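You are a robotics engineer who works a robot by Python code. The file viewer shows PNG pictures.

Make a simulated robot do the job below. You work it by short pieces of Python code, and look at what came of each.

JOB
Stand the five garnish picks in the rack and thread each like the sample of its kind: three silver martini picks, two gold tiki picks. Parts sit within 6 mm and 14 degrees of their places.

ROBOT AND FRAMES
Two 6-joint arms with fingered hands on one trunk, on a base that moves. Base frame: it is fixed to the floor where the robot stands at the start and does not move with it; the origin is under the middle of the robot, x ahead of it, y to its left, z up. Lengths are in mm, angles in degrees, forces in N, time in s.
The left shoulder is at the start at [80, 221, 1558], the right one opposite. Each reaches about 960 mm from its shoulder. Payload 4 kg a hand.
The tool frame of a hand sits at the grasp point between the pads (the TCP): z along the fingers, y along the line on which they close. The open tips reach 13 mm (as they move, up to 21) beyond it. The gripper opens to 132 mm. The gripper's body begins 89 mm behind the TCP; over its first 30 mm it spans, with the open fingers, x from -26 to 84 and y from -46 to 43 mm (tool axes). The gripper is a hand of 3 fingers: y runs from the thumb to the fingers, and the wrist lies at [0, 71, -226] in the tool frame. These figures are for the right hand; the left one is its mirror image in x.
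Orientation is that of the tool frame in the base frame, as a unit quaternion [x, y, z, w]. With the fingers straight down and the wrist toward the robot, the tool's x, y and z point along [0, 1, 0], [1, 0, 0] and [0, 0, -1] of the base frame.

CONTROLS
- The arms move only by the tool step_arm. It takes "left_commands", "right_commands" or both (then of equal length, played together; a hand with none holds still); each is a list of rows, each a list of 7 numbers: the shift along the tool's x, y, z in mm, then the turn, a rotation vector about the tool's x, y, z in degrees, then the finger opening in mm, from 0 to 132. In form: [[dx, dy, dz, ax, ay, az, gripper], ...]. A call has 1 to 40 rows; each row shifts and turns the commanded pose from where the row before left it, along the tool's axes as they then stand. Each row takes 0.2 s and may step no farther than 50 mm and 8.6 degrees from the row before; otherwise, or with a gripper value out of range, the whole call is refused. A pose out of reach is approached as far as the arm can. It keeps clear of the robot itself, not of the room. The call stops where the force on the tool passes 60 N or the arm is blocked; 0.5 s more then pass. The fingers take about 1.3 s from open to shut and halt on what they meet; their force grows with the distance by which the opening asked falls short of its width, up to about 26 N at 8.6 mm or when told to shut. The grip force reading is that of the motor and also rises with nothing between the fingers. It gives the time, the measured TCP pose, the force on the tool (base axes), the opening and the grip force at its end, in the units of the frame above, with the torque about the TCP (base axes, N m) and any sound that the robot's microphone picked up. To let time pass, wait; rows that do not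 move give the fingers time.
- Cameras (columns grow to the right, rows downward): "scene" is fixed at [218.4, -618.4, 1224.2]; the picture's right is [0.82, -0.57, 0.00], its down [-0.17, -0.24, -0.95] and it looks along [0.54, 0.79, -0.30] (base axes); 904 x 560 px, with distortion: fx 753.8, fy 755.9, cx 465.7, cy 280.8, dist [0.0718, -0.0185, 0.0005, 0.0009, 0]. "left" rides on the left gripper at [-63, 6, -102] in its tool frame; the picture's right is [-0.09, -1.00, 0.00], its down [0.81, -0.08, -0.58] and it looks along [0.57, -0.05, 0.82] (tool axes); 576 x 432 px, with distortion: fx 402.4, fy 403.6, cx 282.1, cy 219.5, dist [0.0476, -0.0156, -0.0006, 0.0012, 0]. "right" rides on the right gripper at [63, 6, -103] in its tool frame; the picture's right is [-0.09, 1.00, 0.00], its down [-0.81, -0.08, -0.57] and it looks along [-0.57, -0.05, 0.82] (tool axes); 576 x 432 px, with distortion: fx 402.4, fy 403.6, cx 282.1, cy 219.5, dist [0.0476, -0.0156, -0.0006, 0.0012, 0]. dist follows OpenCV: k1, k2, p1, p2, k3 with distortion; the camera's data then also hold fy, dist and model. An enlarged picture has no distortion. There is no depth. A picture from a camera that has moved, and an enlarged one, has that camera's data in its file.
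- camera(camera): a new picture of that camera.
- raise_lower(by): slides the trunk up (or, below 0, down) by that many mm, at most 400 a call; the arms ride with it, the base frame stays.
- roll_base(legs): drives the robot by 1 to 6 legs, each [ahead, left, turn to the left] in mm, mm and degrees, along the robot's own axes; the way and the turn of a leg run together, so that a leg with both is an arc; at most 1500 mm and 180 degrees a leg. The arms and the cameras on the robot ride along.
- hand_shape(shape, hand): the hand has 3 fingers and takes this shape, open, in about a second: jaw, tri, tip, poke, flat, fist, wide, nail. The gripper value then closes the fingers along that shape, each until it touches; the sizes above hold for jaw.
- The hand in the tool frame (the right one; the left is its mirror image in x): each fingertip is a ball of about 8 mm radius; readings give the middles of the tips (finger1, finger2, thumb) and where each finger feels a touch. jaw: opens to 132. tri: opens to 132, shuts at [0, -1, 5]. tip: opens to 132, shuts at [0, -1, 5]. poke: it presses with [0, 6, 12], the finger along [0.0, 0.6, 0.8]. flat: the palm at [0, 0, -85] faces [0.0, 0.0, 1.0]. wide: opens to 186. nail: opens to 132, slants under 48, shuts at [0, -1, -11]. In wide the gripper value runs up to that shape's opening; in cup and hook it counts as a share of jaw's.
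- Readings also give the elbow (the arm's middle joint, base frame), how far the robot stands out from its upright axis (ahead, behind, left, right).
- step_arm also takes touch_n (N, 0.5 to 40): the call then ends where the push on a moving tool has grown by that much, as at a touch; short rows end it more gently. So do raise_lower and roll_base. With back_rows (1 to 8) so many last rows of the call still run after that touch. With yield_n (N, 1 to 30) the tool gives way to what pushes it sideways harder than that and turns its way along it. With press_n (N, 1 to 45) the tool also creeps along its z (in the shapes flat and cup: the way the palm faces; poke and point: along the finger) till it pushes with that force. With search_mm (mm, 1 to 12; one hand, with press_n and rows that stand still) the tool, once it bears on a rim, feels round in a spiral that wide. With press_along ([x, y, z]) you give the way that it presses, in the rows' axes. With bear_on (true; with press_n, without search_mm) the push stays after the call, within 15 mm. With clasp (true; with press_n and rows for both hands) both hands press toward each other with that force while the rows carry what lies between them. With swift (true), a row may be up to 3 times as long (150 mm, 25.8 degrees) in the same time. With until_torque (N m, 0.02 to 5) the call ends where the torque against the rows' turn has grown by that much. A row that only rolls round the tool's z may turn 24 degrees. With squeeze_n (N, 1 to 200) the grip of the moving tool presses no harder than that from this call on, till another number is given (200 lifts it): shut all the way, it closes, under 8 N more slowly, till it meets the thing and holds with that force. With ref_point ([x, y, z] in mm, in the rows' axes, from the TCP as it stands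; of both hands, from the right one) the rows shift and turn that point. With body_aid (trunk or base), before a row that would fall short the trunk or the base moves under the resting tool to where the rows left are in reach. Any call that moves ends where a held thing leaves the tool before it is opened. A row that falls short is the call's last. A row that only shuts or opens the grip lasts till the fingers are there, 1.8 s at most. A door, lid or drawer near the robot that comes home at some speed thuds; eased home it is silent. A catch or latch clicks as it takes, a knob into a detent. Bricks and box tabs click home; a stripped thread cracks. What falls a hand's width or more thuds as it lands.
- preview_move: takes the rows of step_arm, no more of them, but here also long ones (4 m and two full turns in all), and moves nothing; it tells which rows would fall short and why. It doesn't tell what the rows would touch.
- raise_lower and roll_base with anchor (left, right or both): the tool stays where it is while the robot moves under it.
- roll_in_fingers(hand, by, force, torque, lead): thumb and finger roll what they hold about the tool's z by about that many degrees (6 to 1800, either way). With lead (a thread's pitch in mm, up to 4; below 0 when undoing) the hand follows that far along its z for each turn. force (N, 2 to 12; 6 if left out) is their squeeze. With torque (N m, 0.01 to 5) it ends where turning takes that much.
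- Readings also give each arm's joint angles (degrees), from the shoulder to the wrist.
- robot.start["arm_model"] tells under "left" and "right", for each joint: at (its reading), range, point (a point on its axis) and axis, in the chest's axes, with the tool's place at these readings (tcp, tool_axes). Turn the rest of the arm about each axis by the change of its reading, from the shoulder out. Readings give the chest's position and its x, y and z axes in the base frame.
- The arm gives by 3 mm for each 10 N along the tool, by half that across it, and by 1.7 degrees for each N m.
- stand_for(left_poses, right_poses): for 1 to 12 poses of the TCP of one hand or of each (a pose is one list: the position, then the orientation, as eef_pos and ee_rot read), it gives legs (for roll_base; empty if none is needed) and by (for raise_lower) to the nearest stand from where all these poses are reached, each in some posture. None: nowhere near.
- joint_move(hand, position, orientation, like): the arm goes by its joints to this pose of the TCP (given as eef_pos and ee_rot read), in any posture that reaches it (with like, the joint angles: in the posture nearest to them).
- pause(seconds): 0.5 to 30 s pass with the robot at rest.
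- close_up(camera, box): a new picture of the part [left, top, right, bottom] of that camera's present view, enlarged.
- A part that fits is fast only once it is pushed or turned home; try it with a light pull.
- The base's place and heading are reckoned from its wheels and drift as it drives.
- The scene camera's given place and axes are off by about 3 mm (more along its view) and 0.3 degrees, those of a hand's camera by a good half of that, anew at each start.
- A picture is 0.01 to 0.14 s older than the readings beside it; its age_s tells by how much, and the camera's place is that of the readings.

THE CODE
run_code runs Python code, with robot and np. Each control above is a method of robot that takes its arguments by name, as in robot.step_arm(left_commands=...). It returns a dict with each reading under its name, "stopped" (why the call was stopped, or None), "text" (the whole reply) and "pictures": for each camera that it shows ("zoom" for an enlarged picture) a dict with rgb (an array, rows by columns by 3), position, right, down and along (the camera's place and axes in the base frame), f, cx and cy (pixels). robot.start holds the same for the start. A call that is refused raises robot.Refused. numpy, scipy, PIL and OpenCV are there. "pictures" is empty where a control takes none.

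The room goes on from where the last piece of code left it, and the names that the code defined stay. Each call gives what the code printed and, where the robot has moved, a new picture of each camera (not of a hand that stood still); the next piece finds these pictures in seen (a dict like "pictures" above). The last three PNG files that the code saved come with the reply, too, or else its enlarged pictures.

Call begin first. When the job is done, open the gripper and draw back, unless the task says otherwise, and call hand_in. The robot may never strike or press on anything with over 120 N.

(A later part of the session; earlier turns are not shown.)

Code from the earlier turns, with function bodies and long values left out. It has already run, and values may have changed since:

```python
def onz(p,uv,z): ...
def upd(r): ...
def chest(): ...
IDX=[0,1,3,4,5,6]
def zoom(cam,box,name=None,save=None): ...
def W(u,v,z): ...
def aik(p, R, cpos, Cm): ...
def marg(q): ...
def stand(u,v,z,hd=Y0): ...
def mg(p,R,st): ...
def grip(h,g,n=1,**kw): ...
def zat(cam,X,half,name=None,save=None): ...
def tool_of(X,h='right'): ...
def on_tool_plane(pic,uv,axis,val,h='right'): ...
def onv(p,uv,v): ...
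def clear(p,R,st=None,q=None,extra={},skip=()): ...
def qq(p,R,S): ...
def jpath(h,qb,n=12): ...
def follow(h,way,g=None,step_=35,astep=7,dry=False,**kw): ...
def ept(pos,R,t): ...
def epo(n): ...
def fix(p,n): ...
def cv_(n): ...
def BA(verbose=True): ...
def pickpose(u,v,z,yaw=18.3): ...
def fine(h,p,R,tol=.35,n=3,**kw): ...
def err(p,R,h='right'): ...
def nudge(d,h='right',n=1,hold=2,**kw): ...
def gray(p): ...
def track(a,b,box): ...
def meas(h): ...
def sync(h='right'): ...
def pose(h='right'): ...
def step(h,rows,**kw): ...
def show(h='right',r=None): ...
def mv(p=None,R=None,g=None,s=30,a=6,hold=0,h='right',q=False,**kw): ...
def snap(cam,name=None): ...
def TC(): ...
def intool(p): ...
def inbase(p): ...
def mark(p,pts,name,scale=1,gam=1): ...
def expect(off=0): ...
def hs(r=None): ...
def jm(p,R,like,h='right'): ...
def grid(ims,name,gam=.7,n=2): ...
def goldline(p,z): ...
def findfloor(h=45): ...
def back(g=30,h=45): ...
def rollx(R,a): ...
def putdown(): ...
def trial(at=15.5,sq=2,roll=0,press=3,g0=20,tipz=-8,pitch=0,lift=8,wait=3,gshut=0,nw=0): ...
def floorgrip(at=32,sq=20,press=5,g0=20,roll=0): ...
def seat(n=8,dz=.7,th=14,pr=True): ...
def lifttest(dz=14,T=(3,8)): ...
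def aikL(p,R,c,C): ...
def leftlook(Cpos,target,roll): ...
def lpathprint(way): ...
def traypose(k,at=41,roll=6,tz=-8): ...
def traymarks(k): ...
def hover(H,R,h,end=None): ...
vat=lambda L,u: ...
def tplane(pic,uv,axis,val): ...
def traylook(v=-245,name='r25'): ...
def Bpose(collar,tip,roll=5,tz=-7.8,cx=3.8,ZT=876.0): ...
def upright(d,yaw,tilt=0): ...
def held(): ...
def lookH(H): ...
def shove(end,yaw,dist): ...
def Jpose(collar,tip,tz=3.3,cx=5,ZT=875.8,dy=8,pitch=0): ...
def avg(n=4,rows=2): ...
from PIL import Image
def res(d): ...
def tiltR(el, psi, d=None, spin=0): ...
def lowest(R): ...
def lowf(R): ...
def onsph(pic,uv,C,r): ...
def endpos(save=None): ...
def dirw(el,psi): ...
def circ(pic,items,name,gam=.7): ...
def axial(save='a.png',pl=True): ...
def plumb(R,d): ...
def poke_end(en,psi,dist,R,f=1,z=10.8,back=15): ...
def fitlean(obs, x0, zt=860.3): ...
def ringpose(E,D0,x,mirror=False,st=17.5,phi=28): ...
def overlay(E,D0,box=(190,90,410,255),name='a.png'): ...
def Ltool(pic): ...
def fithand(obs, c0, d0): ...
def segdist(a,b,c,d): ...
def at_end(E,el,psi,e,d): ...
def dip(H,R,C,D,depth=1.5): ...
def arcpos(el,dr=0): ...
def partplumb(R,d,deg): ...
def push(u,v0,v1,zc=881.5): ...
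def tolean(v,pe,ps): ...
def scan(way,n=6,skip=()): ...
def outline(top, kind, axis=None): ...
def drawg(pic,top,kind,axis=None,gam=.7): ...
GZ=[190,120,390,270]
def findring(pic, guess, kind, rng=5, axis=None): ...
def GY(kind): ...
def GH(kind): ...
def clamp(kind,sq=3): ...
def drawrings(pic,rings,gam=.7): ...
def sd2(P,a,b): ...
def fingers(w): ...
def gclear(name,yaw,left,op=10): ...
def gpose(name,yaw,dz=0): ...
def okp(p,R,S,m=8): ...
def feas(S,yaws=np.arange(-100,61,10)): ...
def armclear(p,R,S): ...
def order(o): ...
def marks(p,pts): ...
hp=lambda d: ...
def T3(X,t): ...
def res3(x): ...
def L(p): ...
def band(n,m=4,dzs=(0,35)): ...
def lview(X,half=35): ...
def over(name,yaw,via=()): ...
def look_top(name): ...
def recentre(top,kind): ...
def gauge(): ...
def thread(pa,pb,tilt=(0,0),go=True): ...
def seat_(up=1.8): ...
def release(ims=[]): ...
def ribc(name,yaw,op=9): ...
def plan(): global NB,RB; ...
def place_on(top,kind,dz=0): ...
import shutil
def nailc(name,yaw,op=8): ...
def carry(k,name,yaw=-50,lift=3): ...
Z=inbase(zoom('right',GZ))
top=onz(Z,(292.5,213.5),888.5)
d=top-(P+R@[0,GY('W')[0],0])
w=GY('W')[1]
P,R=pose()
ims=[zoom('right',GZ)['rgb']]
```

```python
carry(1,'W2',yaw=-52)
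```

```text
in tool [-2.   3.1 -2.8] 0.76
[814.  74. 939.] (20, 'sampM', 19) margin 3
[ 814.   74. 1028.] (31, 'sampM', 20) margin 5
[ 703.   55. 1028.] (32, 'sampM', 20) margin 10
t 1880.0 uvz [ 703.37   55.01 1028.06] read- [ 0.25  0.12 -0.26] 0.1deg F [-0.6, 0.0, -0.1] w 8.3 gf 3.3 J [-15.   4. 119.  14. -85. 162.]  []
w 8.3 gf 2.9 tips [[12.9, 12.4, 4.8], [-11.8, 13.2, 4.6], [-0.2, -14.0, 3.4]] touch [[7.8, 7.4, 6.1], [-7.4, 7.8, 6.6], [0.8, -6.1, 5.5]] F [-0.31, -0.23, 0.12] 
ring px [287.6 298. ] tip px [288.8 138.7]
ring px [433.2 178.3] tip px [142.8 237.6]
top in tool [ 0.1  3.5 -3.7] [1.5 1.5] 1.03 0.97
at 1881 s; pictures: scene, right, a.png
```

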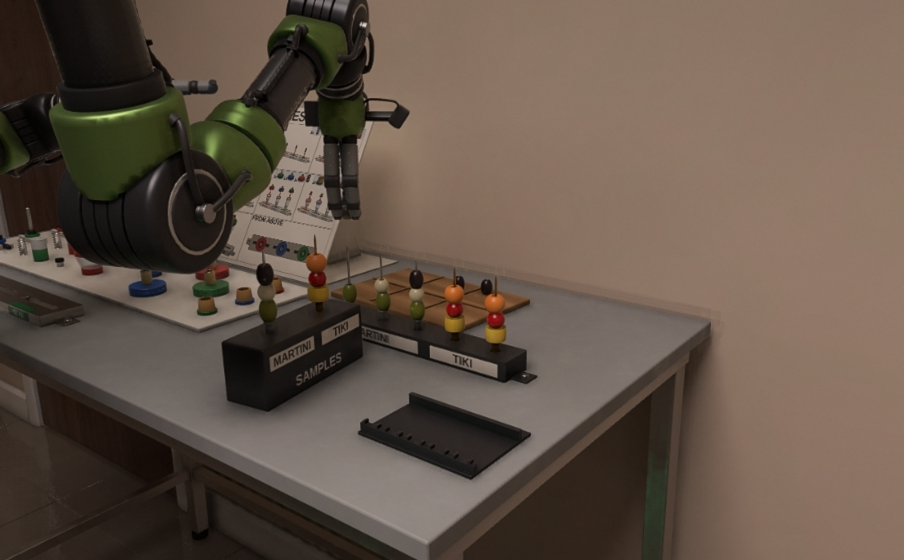

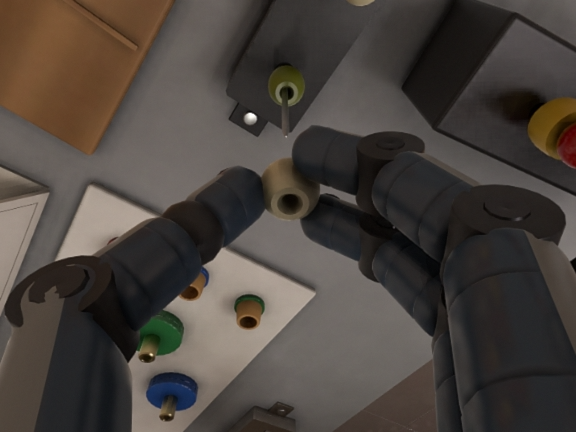

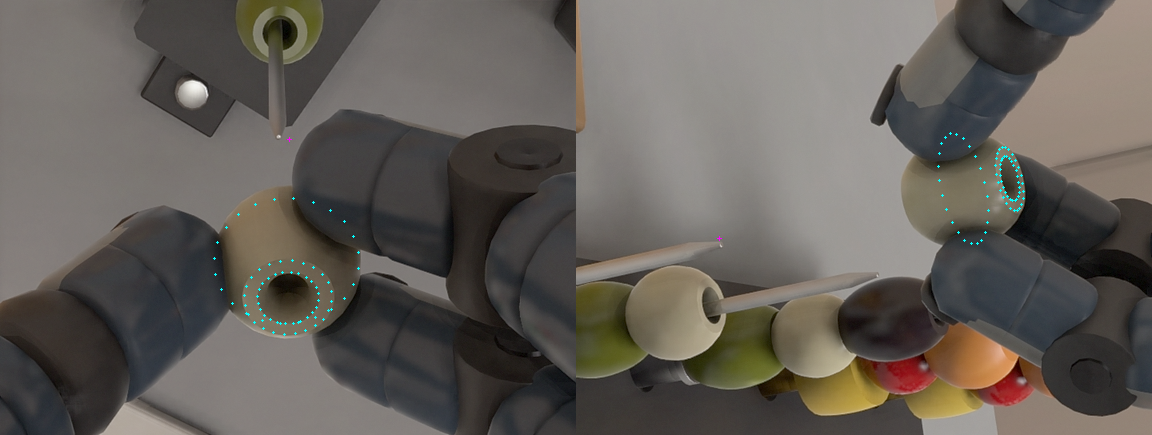

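```python
thread((279,137),(145,245),tilt=(-.3,-.25))
```

```text
point [699.6  54.9 978.6] [1.5 1.5] shift [ -0.8   2.4 -53.2] gap 36.7
w 8.3 gf 2.4 tips [[12.9, 12.4, 4.8], [-11.8, 13.2, 4.6], [-0.2, -14.0, 3.4]] touch [[7.0, 7.5, 6.2], [-6.8, 8.0, 6.7], [0.2, -5.5, 5.2]] F [-0.34, -0.03, -0.09] 
w 8.3 gf 2.6 tips [[12.9, 12.4, 4.8], [-11.8, 13.2, 4.6], [-0.2, -14.0, 3.4]] touch [[7.4, 7.1, 6.3], [-6.3, 7.8, 6.7], [0.2, -5.8, 5.9]] F [-0.01, -0.24, 0.02] 
t 1887.7 uvz [701.98  57.4  966.22] read- [-0.13  0.33 -0.02] 0.1deg F [-0.01, -0.24, 0.02] w 8.3 gf 2.6 J [-16.   0. 112.  14. -75. 160.]  []
at 1888 s; pictures: scene, right, a.png
```

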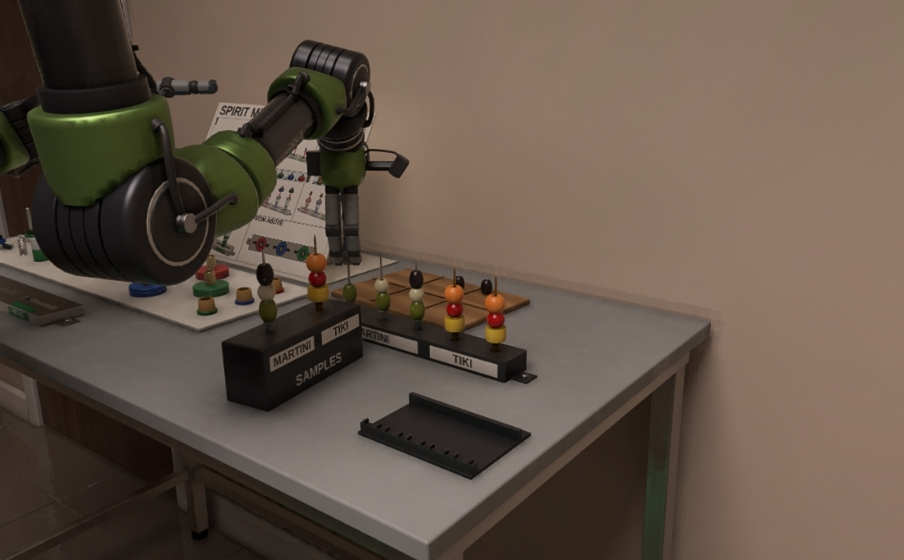

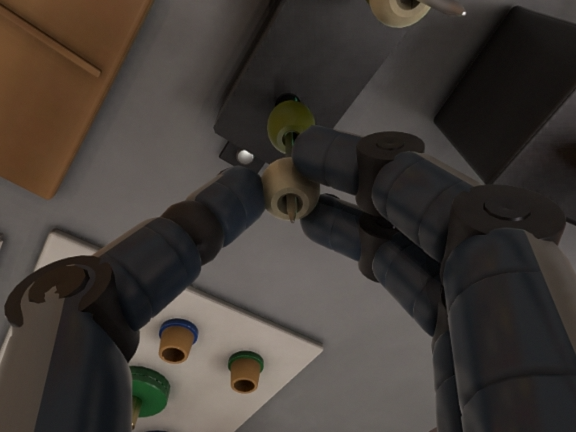

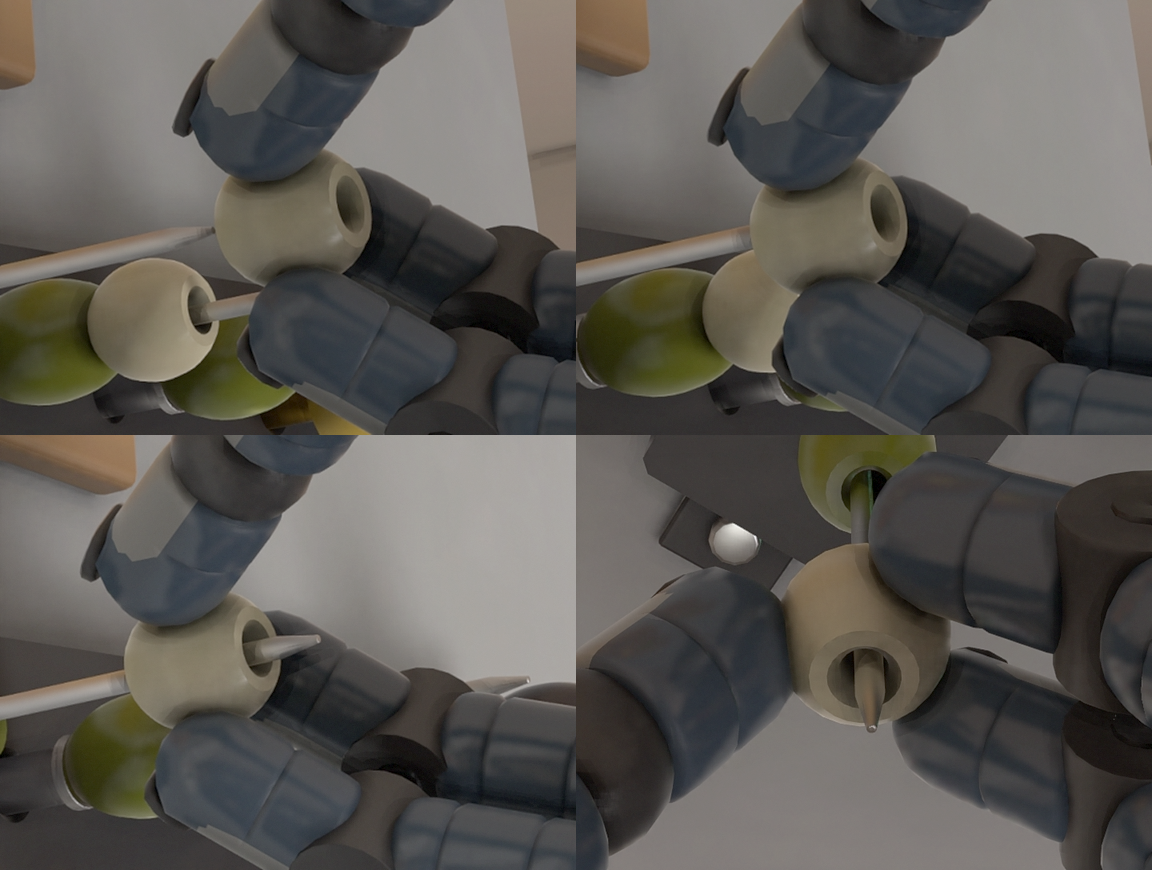

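```python
if seat_():
    shutil.copy('a.png','b.png');name='B2';print([(y,nailc(name,y)) for y in (-50,-60,-65,-70)]);top=over(name,-63)
```

```text
[702.  57. 939.] (15, 'st2', 0) margin 12
w 8.3 gf 3.2 tips [[12.9, 12.4, 4.8], [-11.8, 13.2, 4.6], [-0.2, -14.0, 3.4]] touch [[7.3, 6.2, 5.6], [-7.7, 8.1, 5.1], [0.2, -5.6, 5.6]] F [-0.03, 0.27, -0.37] 
w 20.2 gf 0.0 tips [[12.4, 17.9, 5.7], [-11.7, 18.9, 5.4], [-0.6, -20.5, 5.1]] touch None F [-0.29, -0.16, 0.05] 
t 1893.9 uvz [ 702.07   57.21 1030.08] read- [-0.02 -0.18  0.12] 0.0deg F [-0.2, -0.14, 0.21] w 20.2 gf 0.1 J [-15.   4. 120.  13. -86. 162.]  []
{1: 40.5, 2: 40.5, 3: 62.4, 4: 53.8, 5: 53.8} ['B1', 'B2']
[(-50, -0.3), (-60, 3.2), (-65, 5.3), (-70, 7.6)]
[ 908.  -25. 1030.] (35, 'sampM', 20) margin 11
[908. -25. 918.] (48, 'board', 0) margin 15
t 1898.0 uvz [908.3  -24.58 917.9 ] read- [-0.17  0.24 -0.  ] 0.1deg F [1.1, -0.6, -0.4] w 23.7 gf 0.0 J [ -2.  28.  66.  17. -58. 152.]  []
B2 top [907.85 -25.68 894.4 ] 1.43
at 1899 s; pictures: scene, right, b.png, a.png
```

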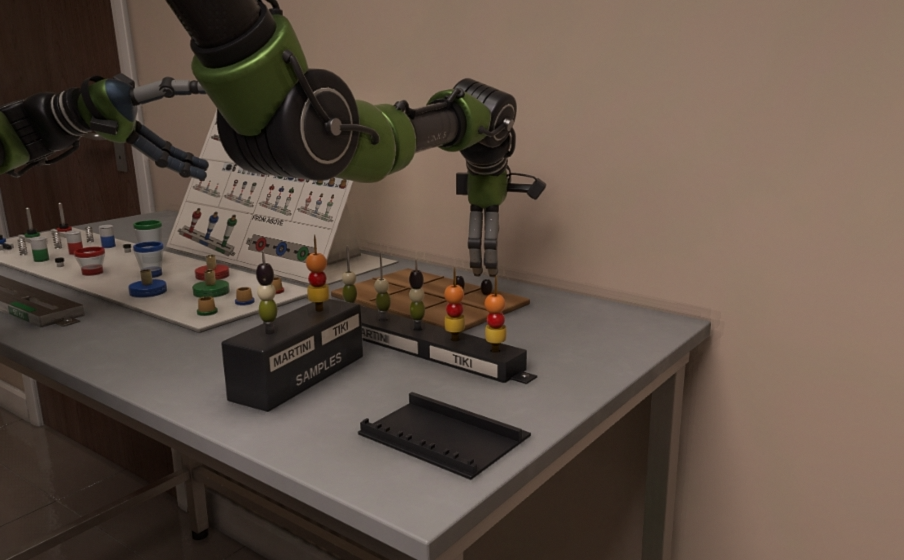

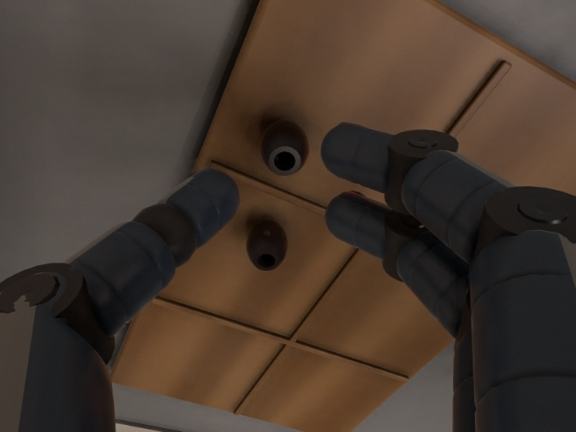

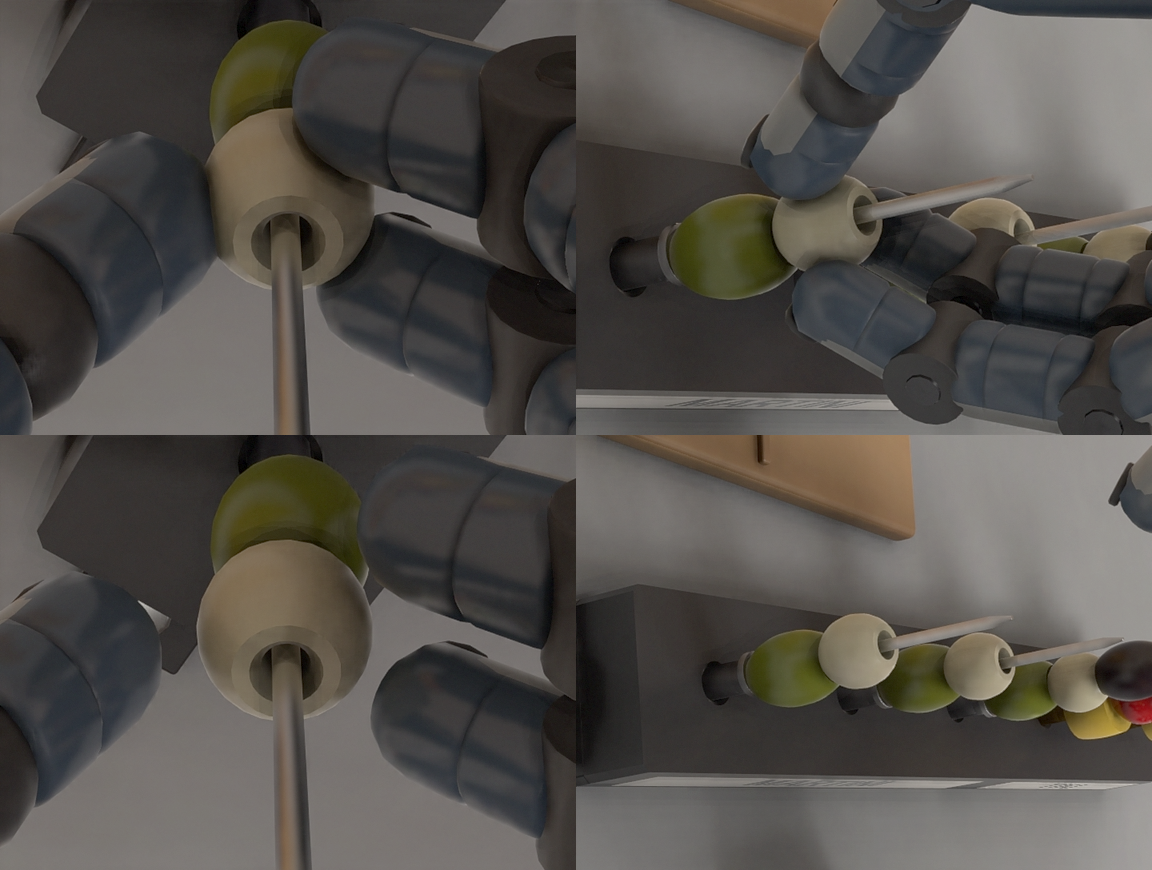

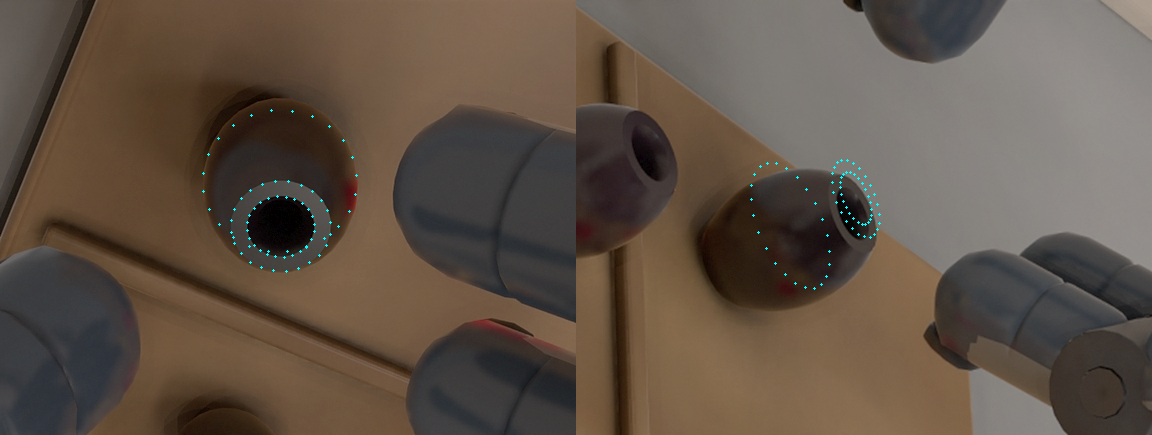

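```python
t2=place_on(top,'B',.8);show()
if t2 is not None: print(clamp('B'))
```

```text
recentre [ 1.   1.2 -0. ] 1.41
recentre [-1.5 -0.8  0. ] 1.3
t 1904.0 uvz [909.44 -24.34 886.77] read- [0.34 0.18 0.23] 0.1deg F [-0.16, 0.04, -0.11] w 23.7 gf 0.0 J [ -2.  29.  60.  19. -52. 150.]  []
w 8.1 gf 3.4 tips [[12.3, 12.3, 7.1], [-12.2, 12.4, 5.6], [0.7, -13.2, 3.9]] touch [[6.7, 8.1, 5.5], [-6.9, 9.1, 5.7], [-0.5, -5.4, 4.2]] F [-0.12, 0.04, 0.38] 
w 7.9 gf 3.7 tips [[12.3, 12.3, 7.1], [-12.2, 12.4, 5.6], [-0.5, -11.8, 3.6]] touch [[6.7, 7.9, 6.2], [-7.0, 8.4, 6.3], [-0.2, -4.4, 5.2]] F [-0.06, -0.22, 0.01] 
w 7.9 gf 3.4 tips [[12.3, 12.3, 7.1], [-12.2, 12.4, 5.6], [-0.5, -11.8, 3.6]] touch [[7.1, 8.0, 5.8], [-7.0, 9.3, 5.8], [0.2, -5.2, 4.7]] F [0.04, 0.08, -0.2] 
True
at 1910 s; pictures: scene, right, a.png
```

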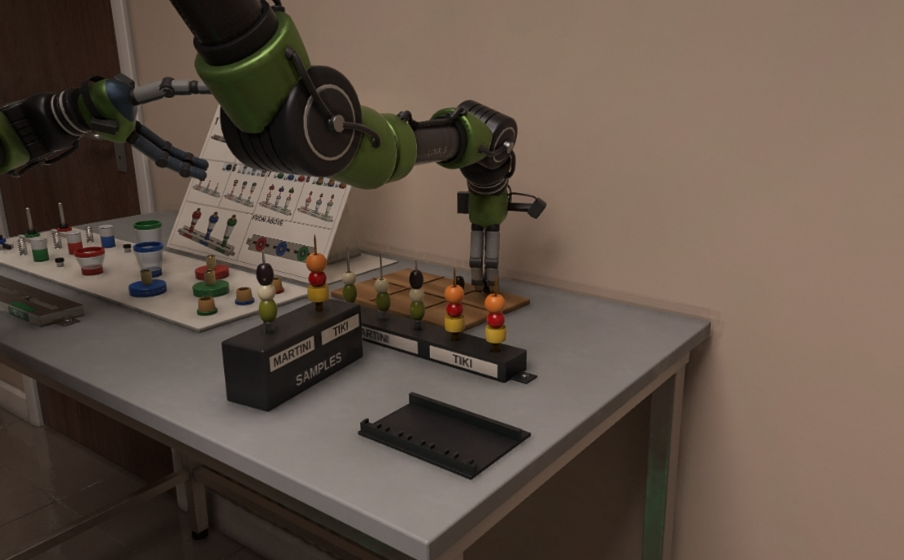

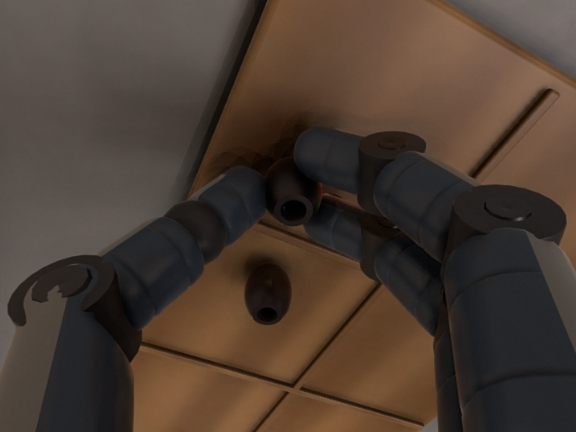

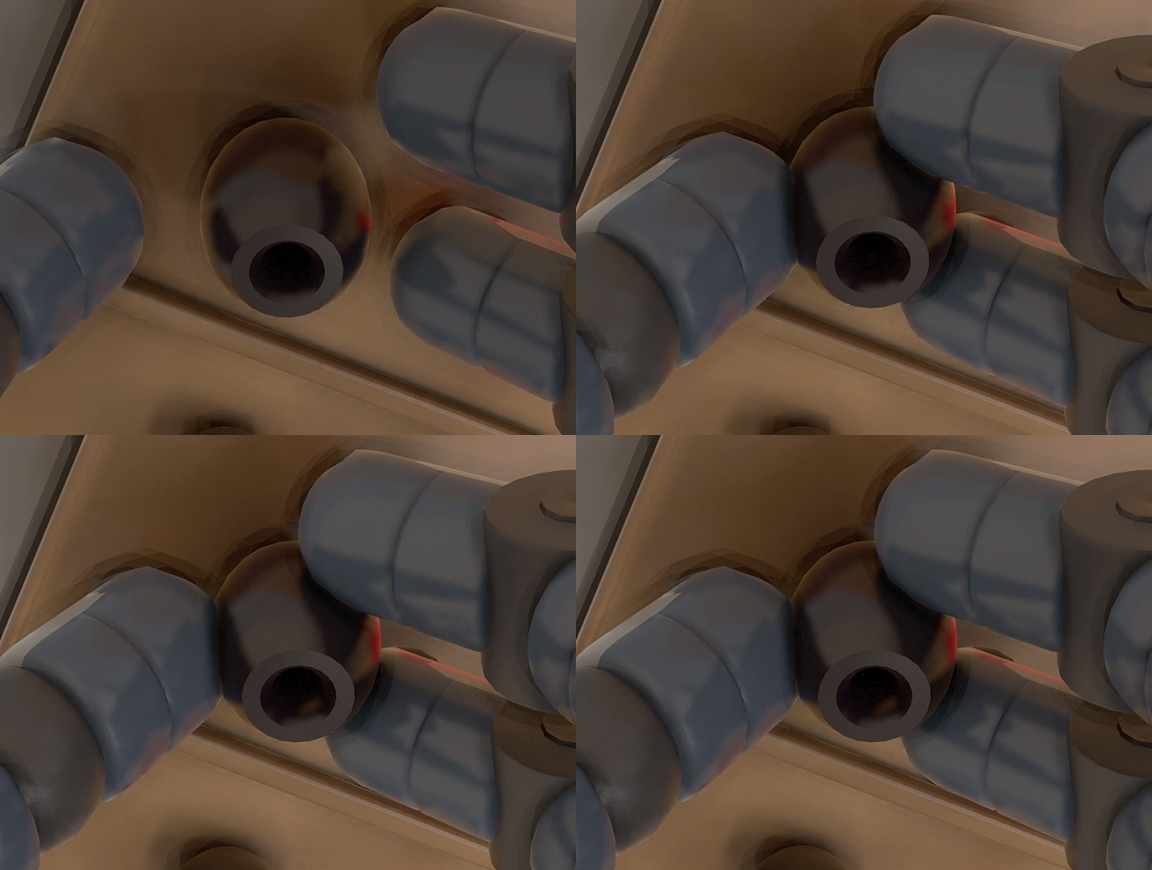

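```python
carry(2,'B2',yaw=-56)
```

```text
in tool [ 1.1  3.  -7.6] 1.31
[910. -25. 940.] (28, 'board', 0) margin 19
[ 910.  -25. 1030.] (60, 'sampM', 20) margin 19
[ 701.   -3. 1030.] (39, 'sampM', 20) margin 13
t 1918.9 uvz [ 700.48   -2.88 1029.34] read- [ 0.24 -0.14 -0.54] 0.2deg F [0.3, 0.1, -0.3] w 7.1 gf 3.1 J [ -7.   2. 122.  16. -86. 159.]  []
w 7.1 gf 2.9 tips [[12.3, 12.3, 7.1], [-12.2, 12.4, 5.6], [0.8, -12.9, 3.7]] touch [[7.4, 7.9, 6.6], [-7.1, 7.5, 5.8], [0.0, -5.7, 5.1]] F [0.07, 0.2, 0.01] 
ring px [294.3 313.7] tip px [284.5 120.3]
ring px [438.6 188.9] tip px [125.4 240.5]
top in tool [-0.1  3.5 -6.4] [0.8 0.8] 1.31 1.25
at 1920 s; pictures: scene, right, a.png
```

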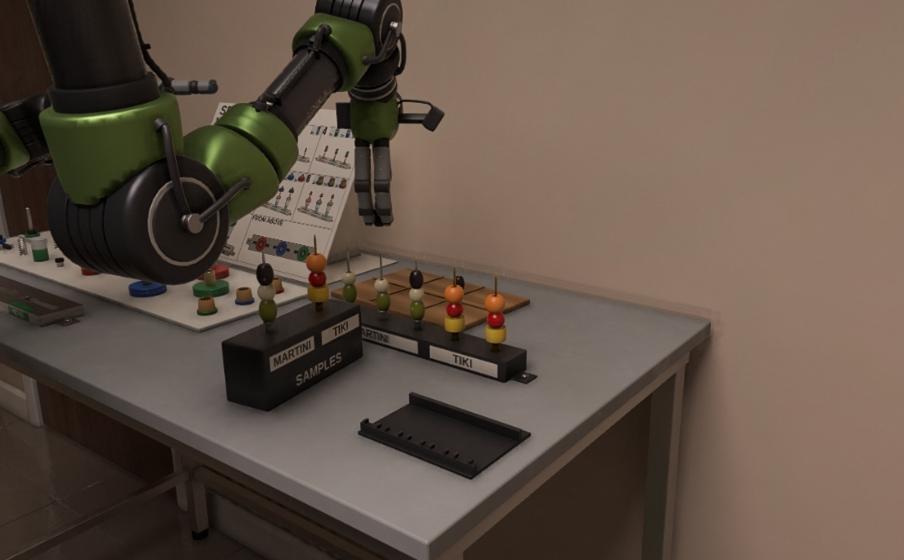

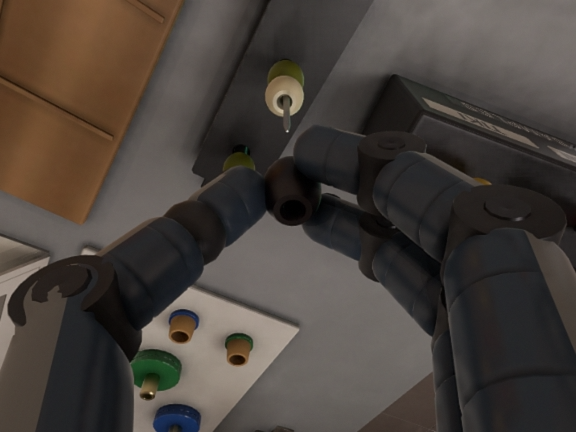

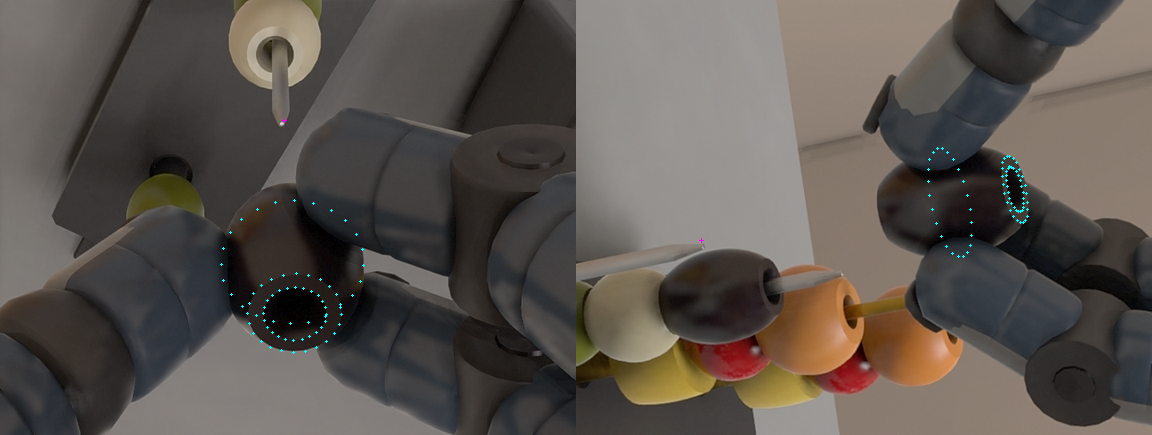

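```python
thread((281.5,124),(127,247))
```

```text
point [698.3  -4.5 979.2] [0.7 0.7] shift [  0.8   0.2 -56.5] gap 34.1
w 7.1 gf 2.7 tips [[12.3, 12.3, 7.1], [-12.2, 12.4, 5.6], [0.8, -12.9, 3.7]] touch [[6.7, 8.3, 6.1], [-7.6, 8.1, 6.3], [0.0, -5.4, 5.1]] F [-0.19, 0.11, 0.08] 
w 7.1 gf 2.6 tips [[12.3, 12.3, 7.1], [-12.2, 12.4, 5.6], [0.8, -12.9, 3.7]] touch [[6.8, 7.4, 5.5], [-7.2, 8.0, 5.8], [0.1, -5.1, 5.6]] F [0.06, 0.2, 0.25] 
t 1926.7 uvz [701.15  -2.56 963.98] read- [0.02 0.55 1.62] 0.1deg F [0.06, 0.2, 0.25] w 7.1 gf 2.6 J [ -7.  -2. 115.  16. -76. 156.]  []
at 1927 s; pictures: scene, right, a.png
```

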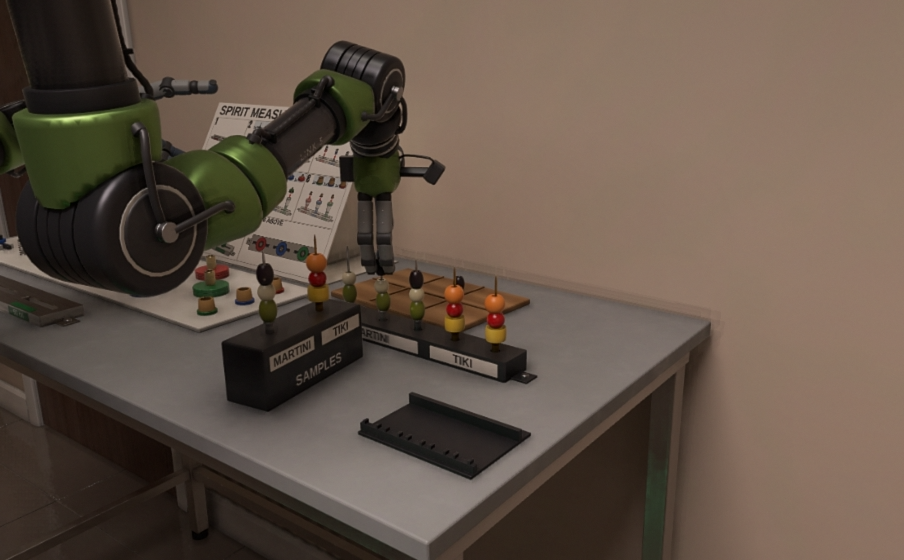

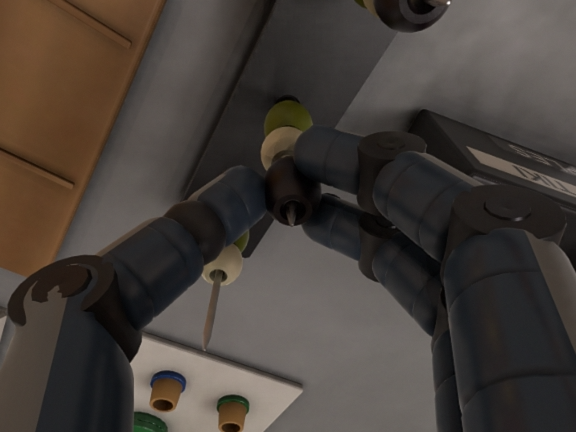

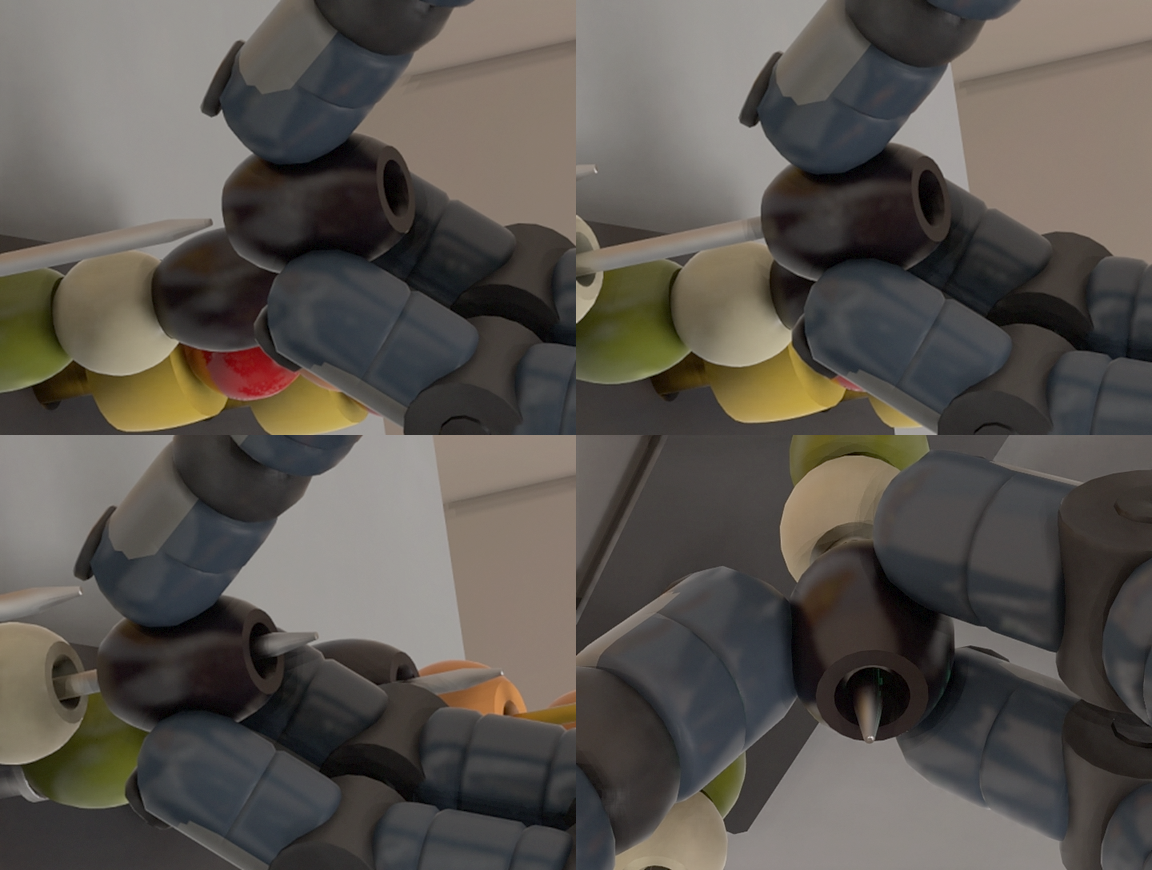

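```python
if seat_():
    shutil.copy('a.png','b.png');name='B1';S=chest();print([(y,nailc(name,y,4),np.round(aik(*gpose(name,y),*S)[0][IDX])) for y in (-70,-60,-10,-5,0)]);top=over(name,-6)
```

```text
[701.  -3. 959.] (16, 'st3', 0) margin 16
w 7.1 gf 2.8 tips [[12.3, 12.3, 7.1], [-12.2, 12.4, 5.6], [0.8, -12.9, 3.7]] touch [[7.4, 7.8, 6.4], [-6.8, 8.2, 6.6], [-0.1, -5.4, 5.5]] F [0.11, 0.47, -0.01] 
w 17.7 gf 0.1 tips [[11.9, 16.9, 5.3], [-11.6, 17.9, 6.0], [-0.5, -17.8, 5.0]] touch None F [0.09, 0.32, -0.07] 
t 1932.0 uvz [ 701.03   -3.11 1030.36] read- [-0.24 -0.98  0.54] 0.0deg F [0.35, -0.08, 0.39] w 17.7 gf 0.0 J [ -7.   2. 122.  16. -87. 159.]  []
{1: 40.5, 2: 62.9, 3: 62.4, 4: 53.8, 5: 53.8} ['B1']
[(-70, -1.6, array([ -8.,  28.,  60.,   9., -49., 166.])), (-60, -1.4, array([ -7.,  29.,  59.,  18., -51., 152.])), (-10, -1.4, array([ -3.,  40.,  40.,  40., -73.,  95.])), (-5, -1.0, array([ -3.,  42.,  37.,  41., -75.,  90.])), (0, -1.6, array([ -3.,  44.,  33.,  41., -77.,  85.]))]
[ 897.   21. 1030.] (38, 'sampM', 20) margin 20
[897.  21. 918.] (48, 'board', 0) margin 22
t 1936.0 uvz [897.13  20.85 918.02] read- [-0.27 -0.84  0.18] 0.2deg F [0.5, 0.3, 0.1] w 23.2 gf 0.0 J [ -3.  38.  50.  39. -82.  97.]  []
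B1 top [898.23  21.65 894.4 ] 1.5
at 1937 s; pictures: scene, right, b.png, a.png
```

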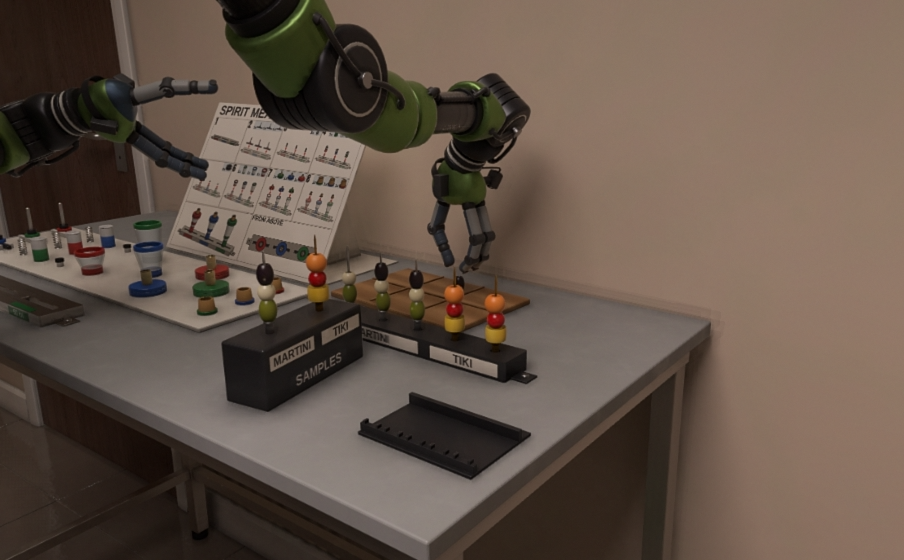

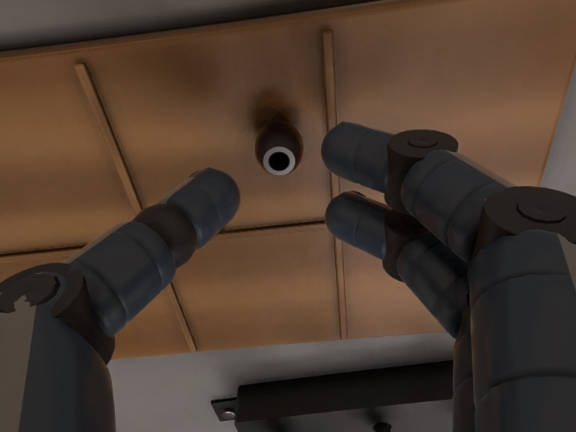

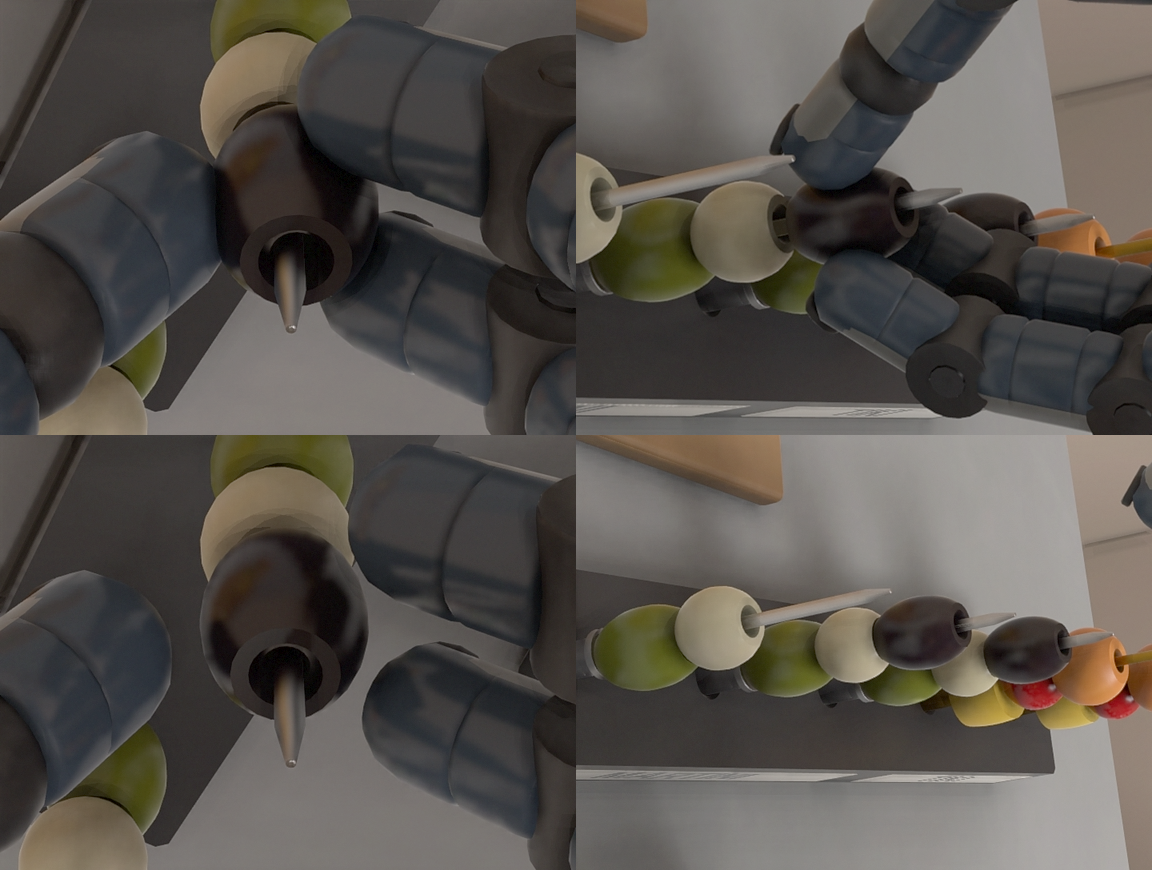

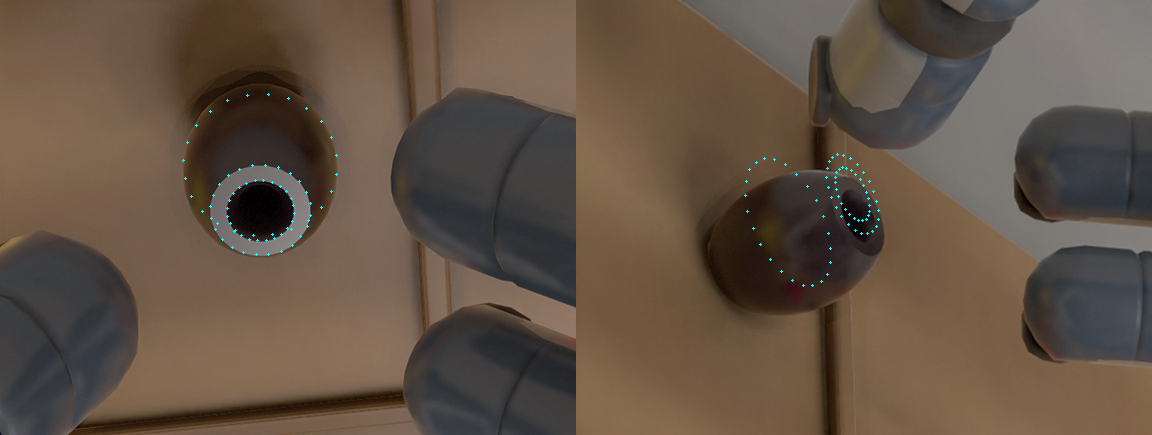

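```python
y,w=GY('B');step('right',[[0,0,0,0,0,0,w+8]]*3)
t2=place_on(top,'B',3.2);show()
if t2 is not None:
    top=recentre(t2,'B');step('right',[[0,0,0,0,0,0,w+4]]*3,squeeze_n=3);P,R=pose()
    r=mv([P[0],P[1],886.9],R,s=1.2,hold=3,q=True,touch_n=1.8);hs();ims=[zoom('right',GZ)['rgb']]
    if not r['stopped'] and not r.get('right_touch'):
        step('right',[[0,0,0,0,0,0,0]]*4,squeeze_n=3);hs();ims.append(zoom('right',GZ)['rgb'])
        nudge([0,0,3],n=2,hold=2);hs();ims.append(zoom('right',GZ)['rgb'])
        upd(robot.pause(seconds=2));hs();ims.append(zoom('right',GZ,'rz')['rgb'])
    grid(ims,'a.png');show()
```

```text
recentre [-0.9  0.6  0. ] 1.5
recentre [0.2 0.2 0. ] 1.5
t 1941.9 uvz [897.8   23.18 889.2 ] read- [0.15 0.68 0.6 ] 0.2deg F [0.43, 0.16, -0.06] w 22.4 gf 0.0 J [ -3.  40.  42.  40. -76.  93.]  []
recentre [0.2 0.2 0. ] 1.5
w 19.1 gf 0.0 tips [[11.6, 16.8, 5.3], [-12.0, 15.8, 6.0], [0.6, -17.8, 4.7]] touch None F [0.1, 0.04, -0.25] 
w 7.7 gf 3.0 tips [[11.7, 11.5, 4.5], [-11.6, 11.2, 5.1], [0.0, -13.9, 4.3]] touch [[6.3, 6.4, 6.1], [-6.5, 6.9, 5.3], [0.0, -7.1, 4.9]] F [0.12, -0.07, 0.29] 
w 7.7 gf 3.1 tips [[11.7, 11.5, 4.5], [-11.9, 11.1, 6.8], [0.0, -13.9, 4.3]] touch [[6.9, 8.1, 5.8], [-6.7, 6.2, 5.7], [0.7, -7.3, 5.3]] F [-0.06, -0.43, 0.17] 
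w 7.7 gf 3.1 tips [[11.7, 11.5, 4.5], [-11.9, 11.1, 6.8], [0.0, -13.9, 4.3]] touch [[6.6, 7.3, 5.7], [-7.1, 6.7, 6.2], [-0.2, -7.6, 4.8]] F [0.22, -0.08, -0.14] 
t 1948.8 uvz [897.97  23.32 889.95] read- [-0.05  0.14 -0.65] 0.1deg F [0.22, -0.08, -0.14] w 7.7 gf 3.1 J [ -3.  39.  42.  40. -77.  93.]  []
at 1949 s; pictures: scene, right, a.png
```

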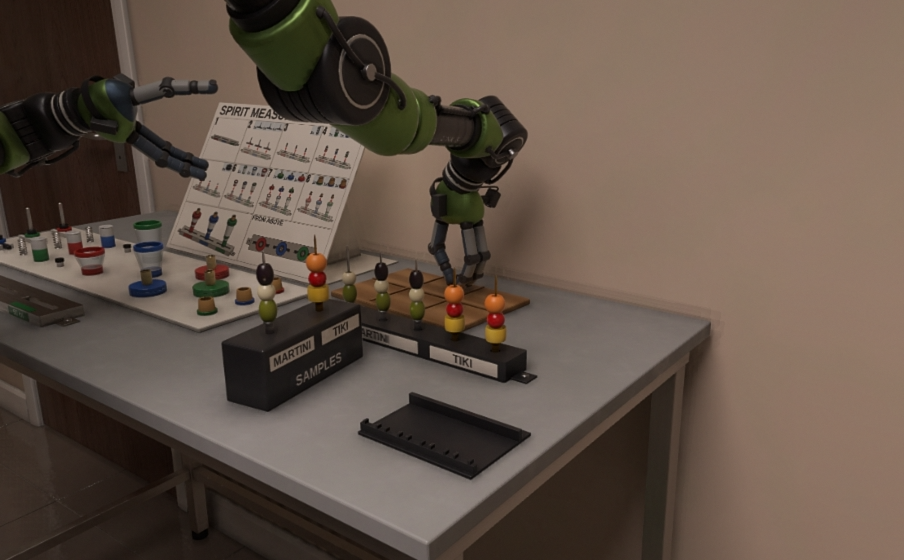

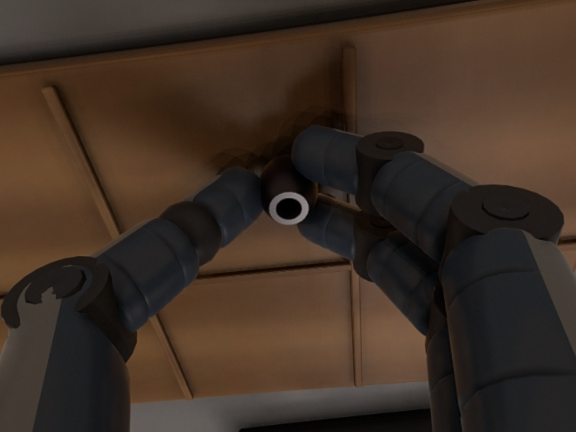

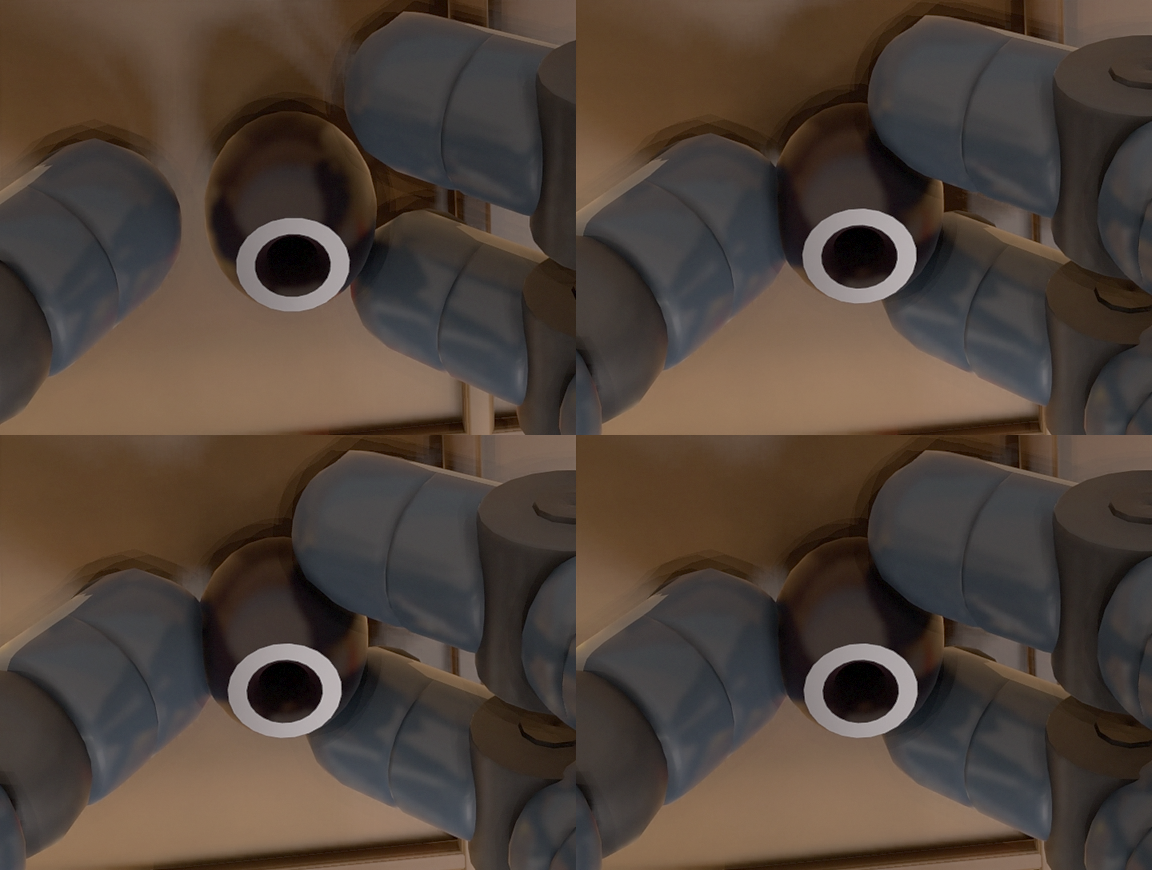

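```python
carry(1,'B1',yaw=-52)
```

```text
in tool [ 1.6  2.  -7.4] 1.5
[898.  23. 940.] (28, 'board', 0) margin 31
[ 898.   23. 1030.] (62, 'sampM', 20) margin 21
[ 700.   57. 1030.] (35, 'sampM', 20) margin 10
t 1960.0 uvz [ 700.1    57.42 1029.2 ] read- [ 0.43 -0.2  -0.8 ] 0.1deg F [0.4, 0.3, -0.2] w 7.7 gf 2.8 J [-15.   4. 120.  14. -85. 162.]  []
w 7.7 gf 3.3 tips [[11.7, 11.5, 4.5], [-11.9, 11.1, 6.8], [0.0, -13.9, 4.3]] touch [[7.5, 7.1, 6.4], [-7.1, 7.6, 6.4], [0.4, -7.2, 5.7]] F [-0.22, 0.07, 0.08] 
ring px [285.7 309.4] tip px [279.4 115. ]
ring px [435.8 197. ] tip px [130.4 242.8]
top in tool [-0.1  3.1 -5.8] [1.4 1.4] 1.31 1.28
at 1961 s; pictures: scene, right, a.png
```

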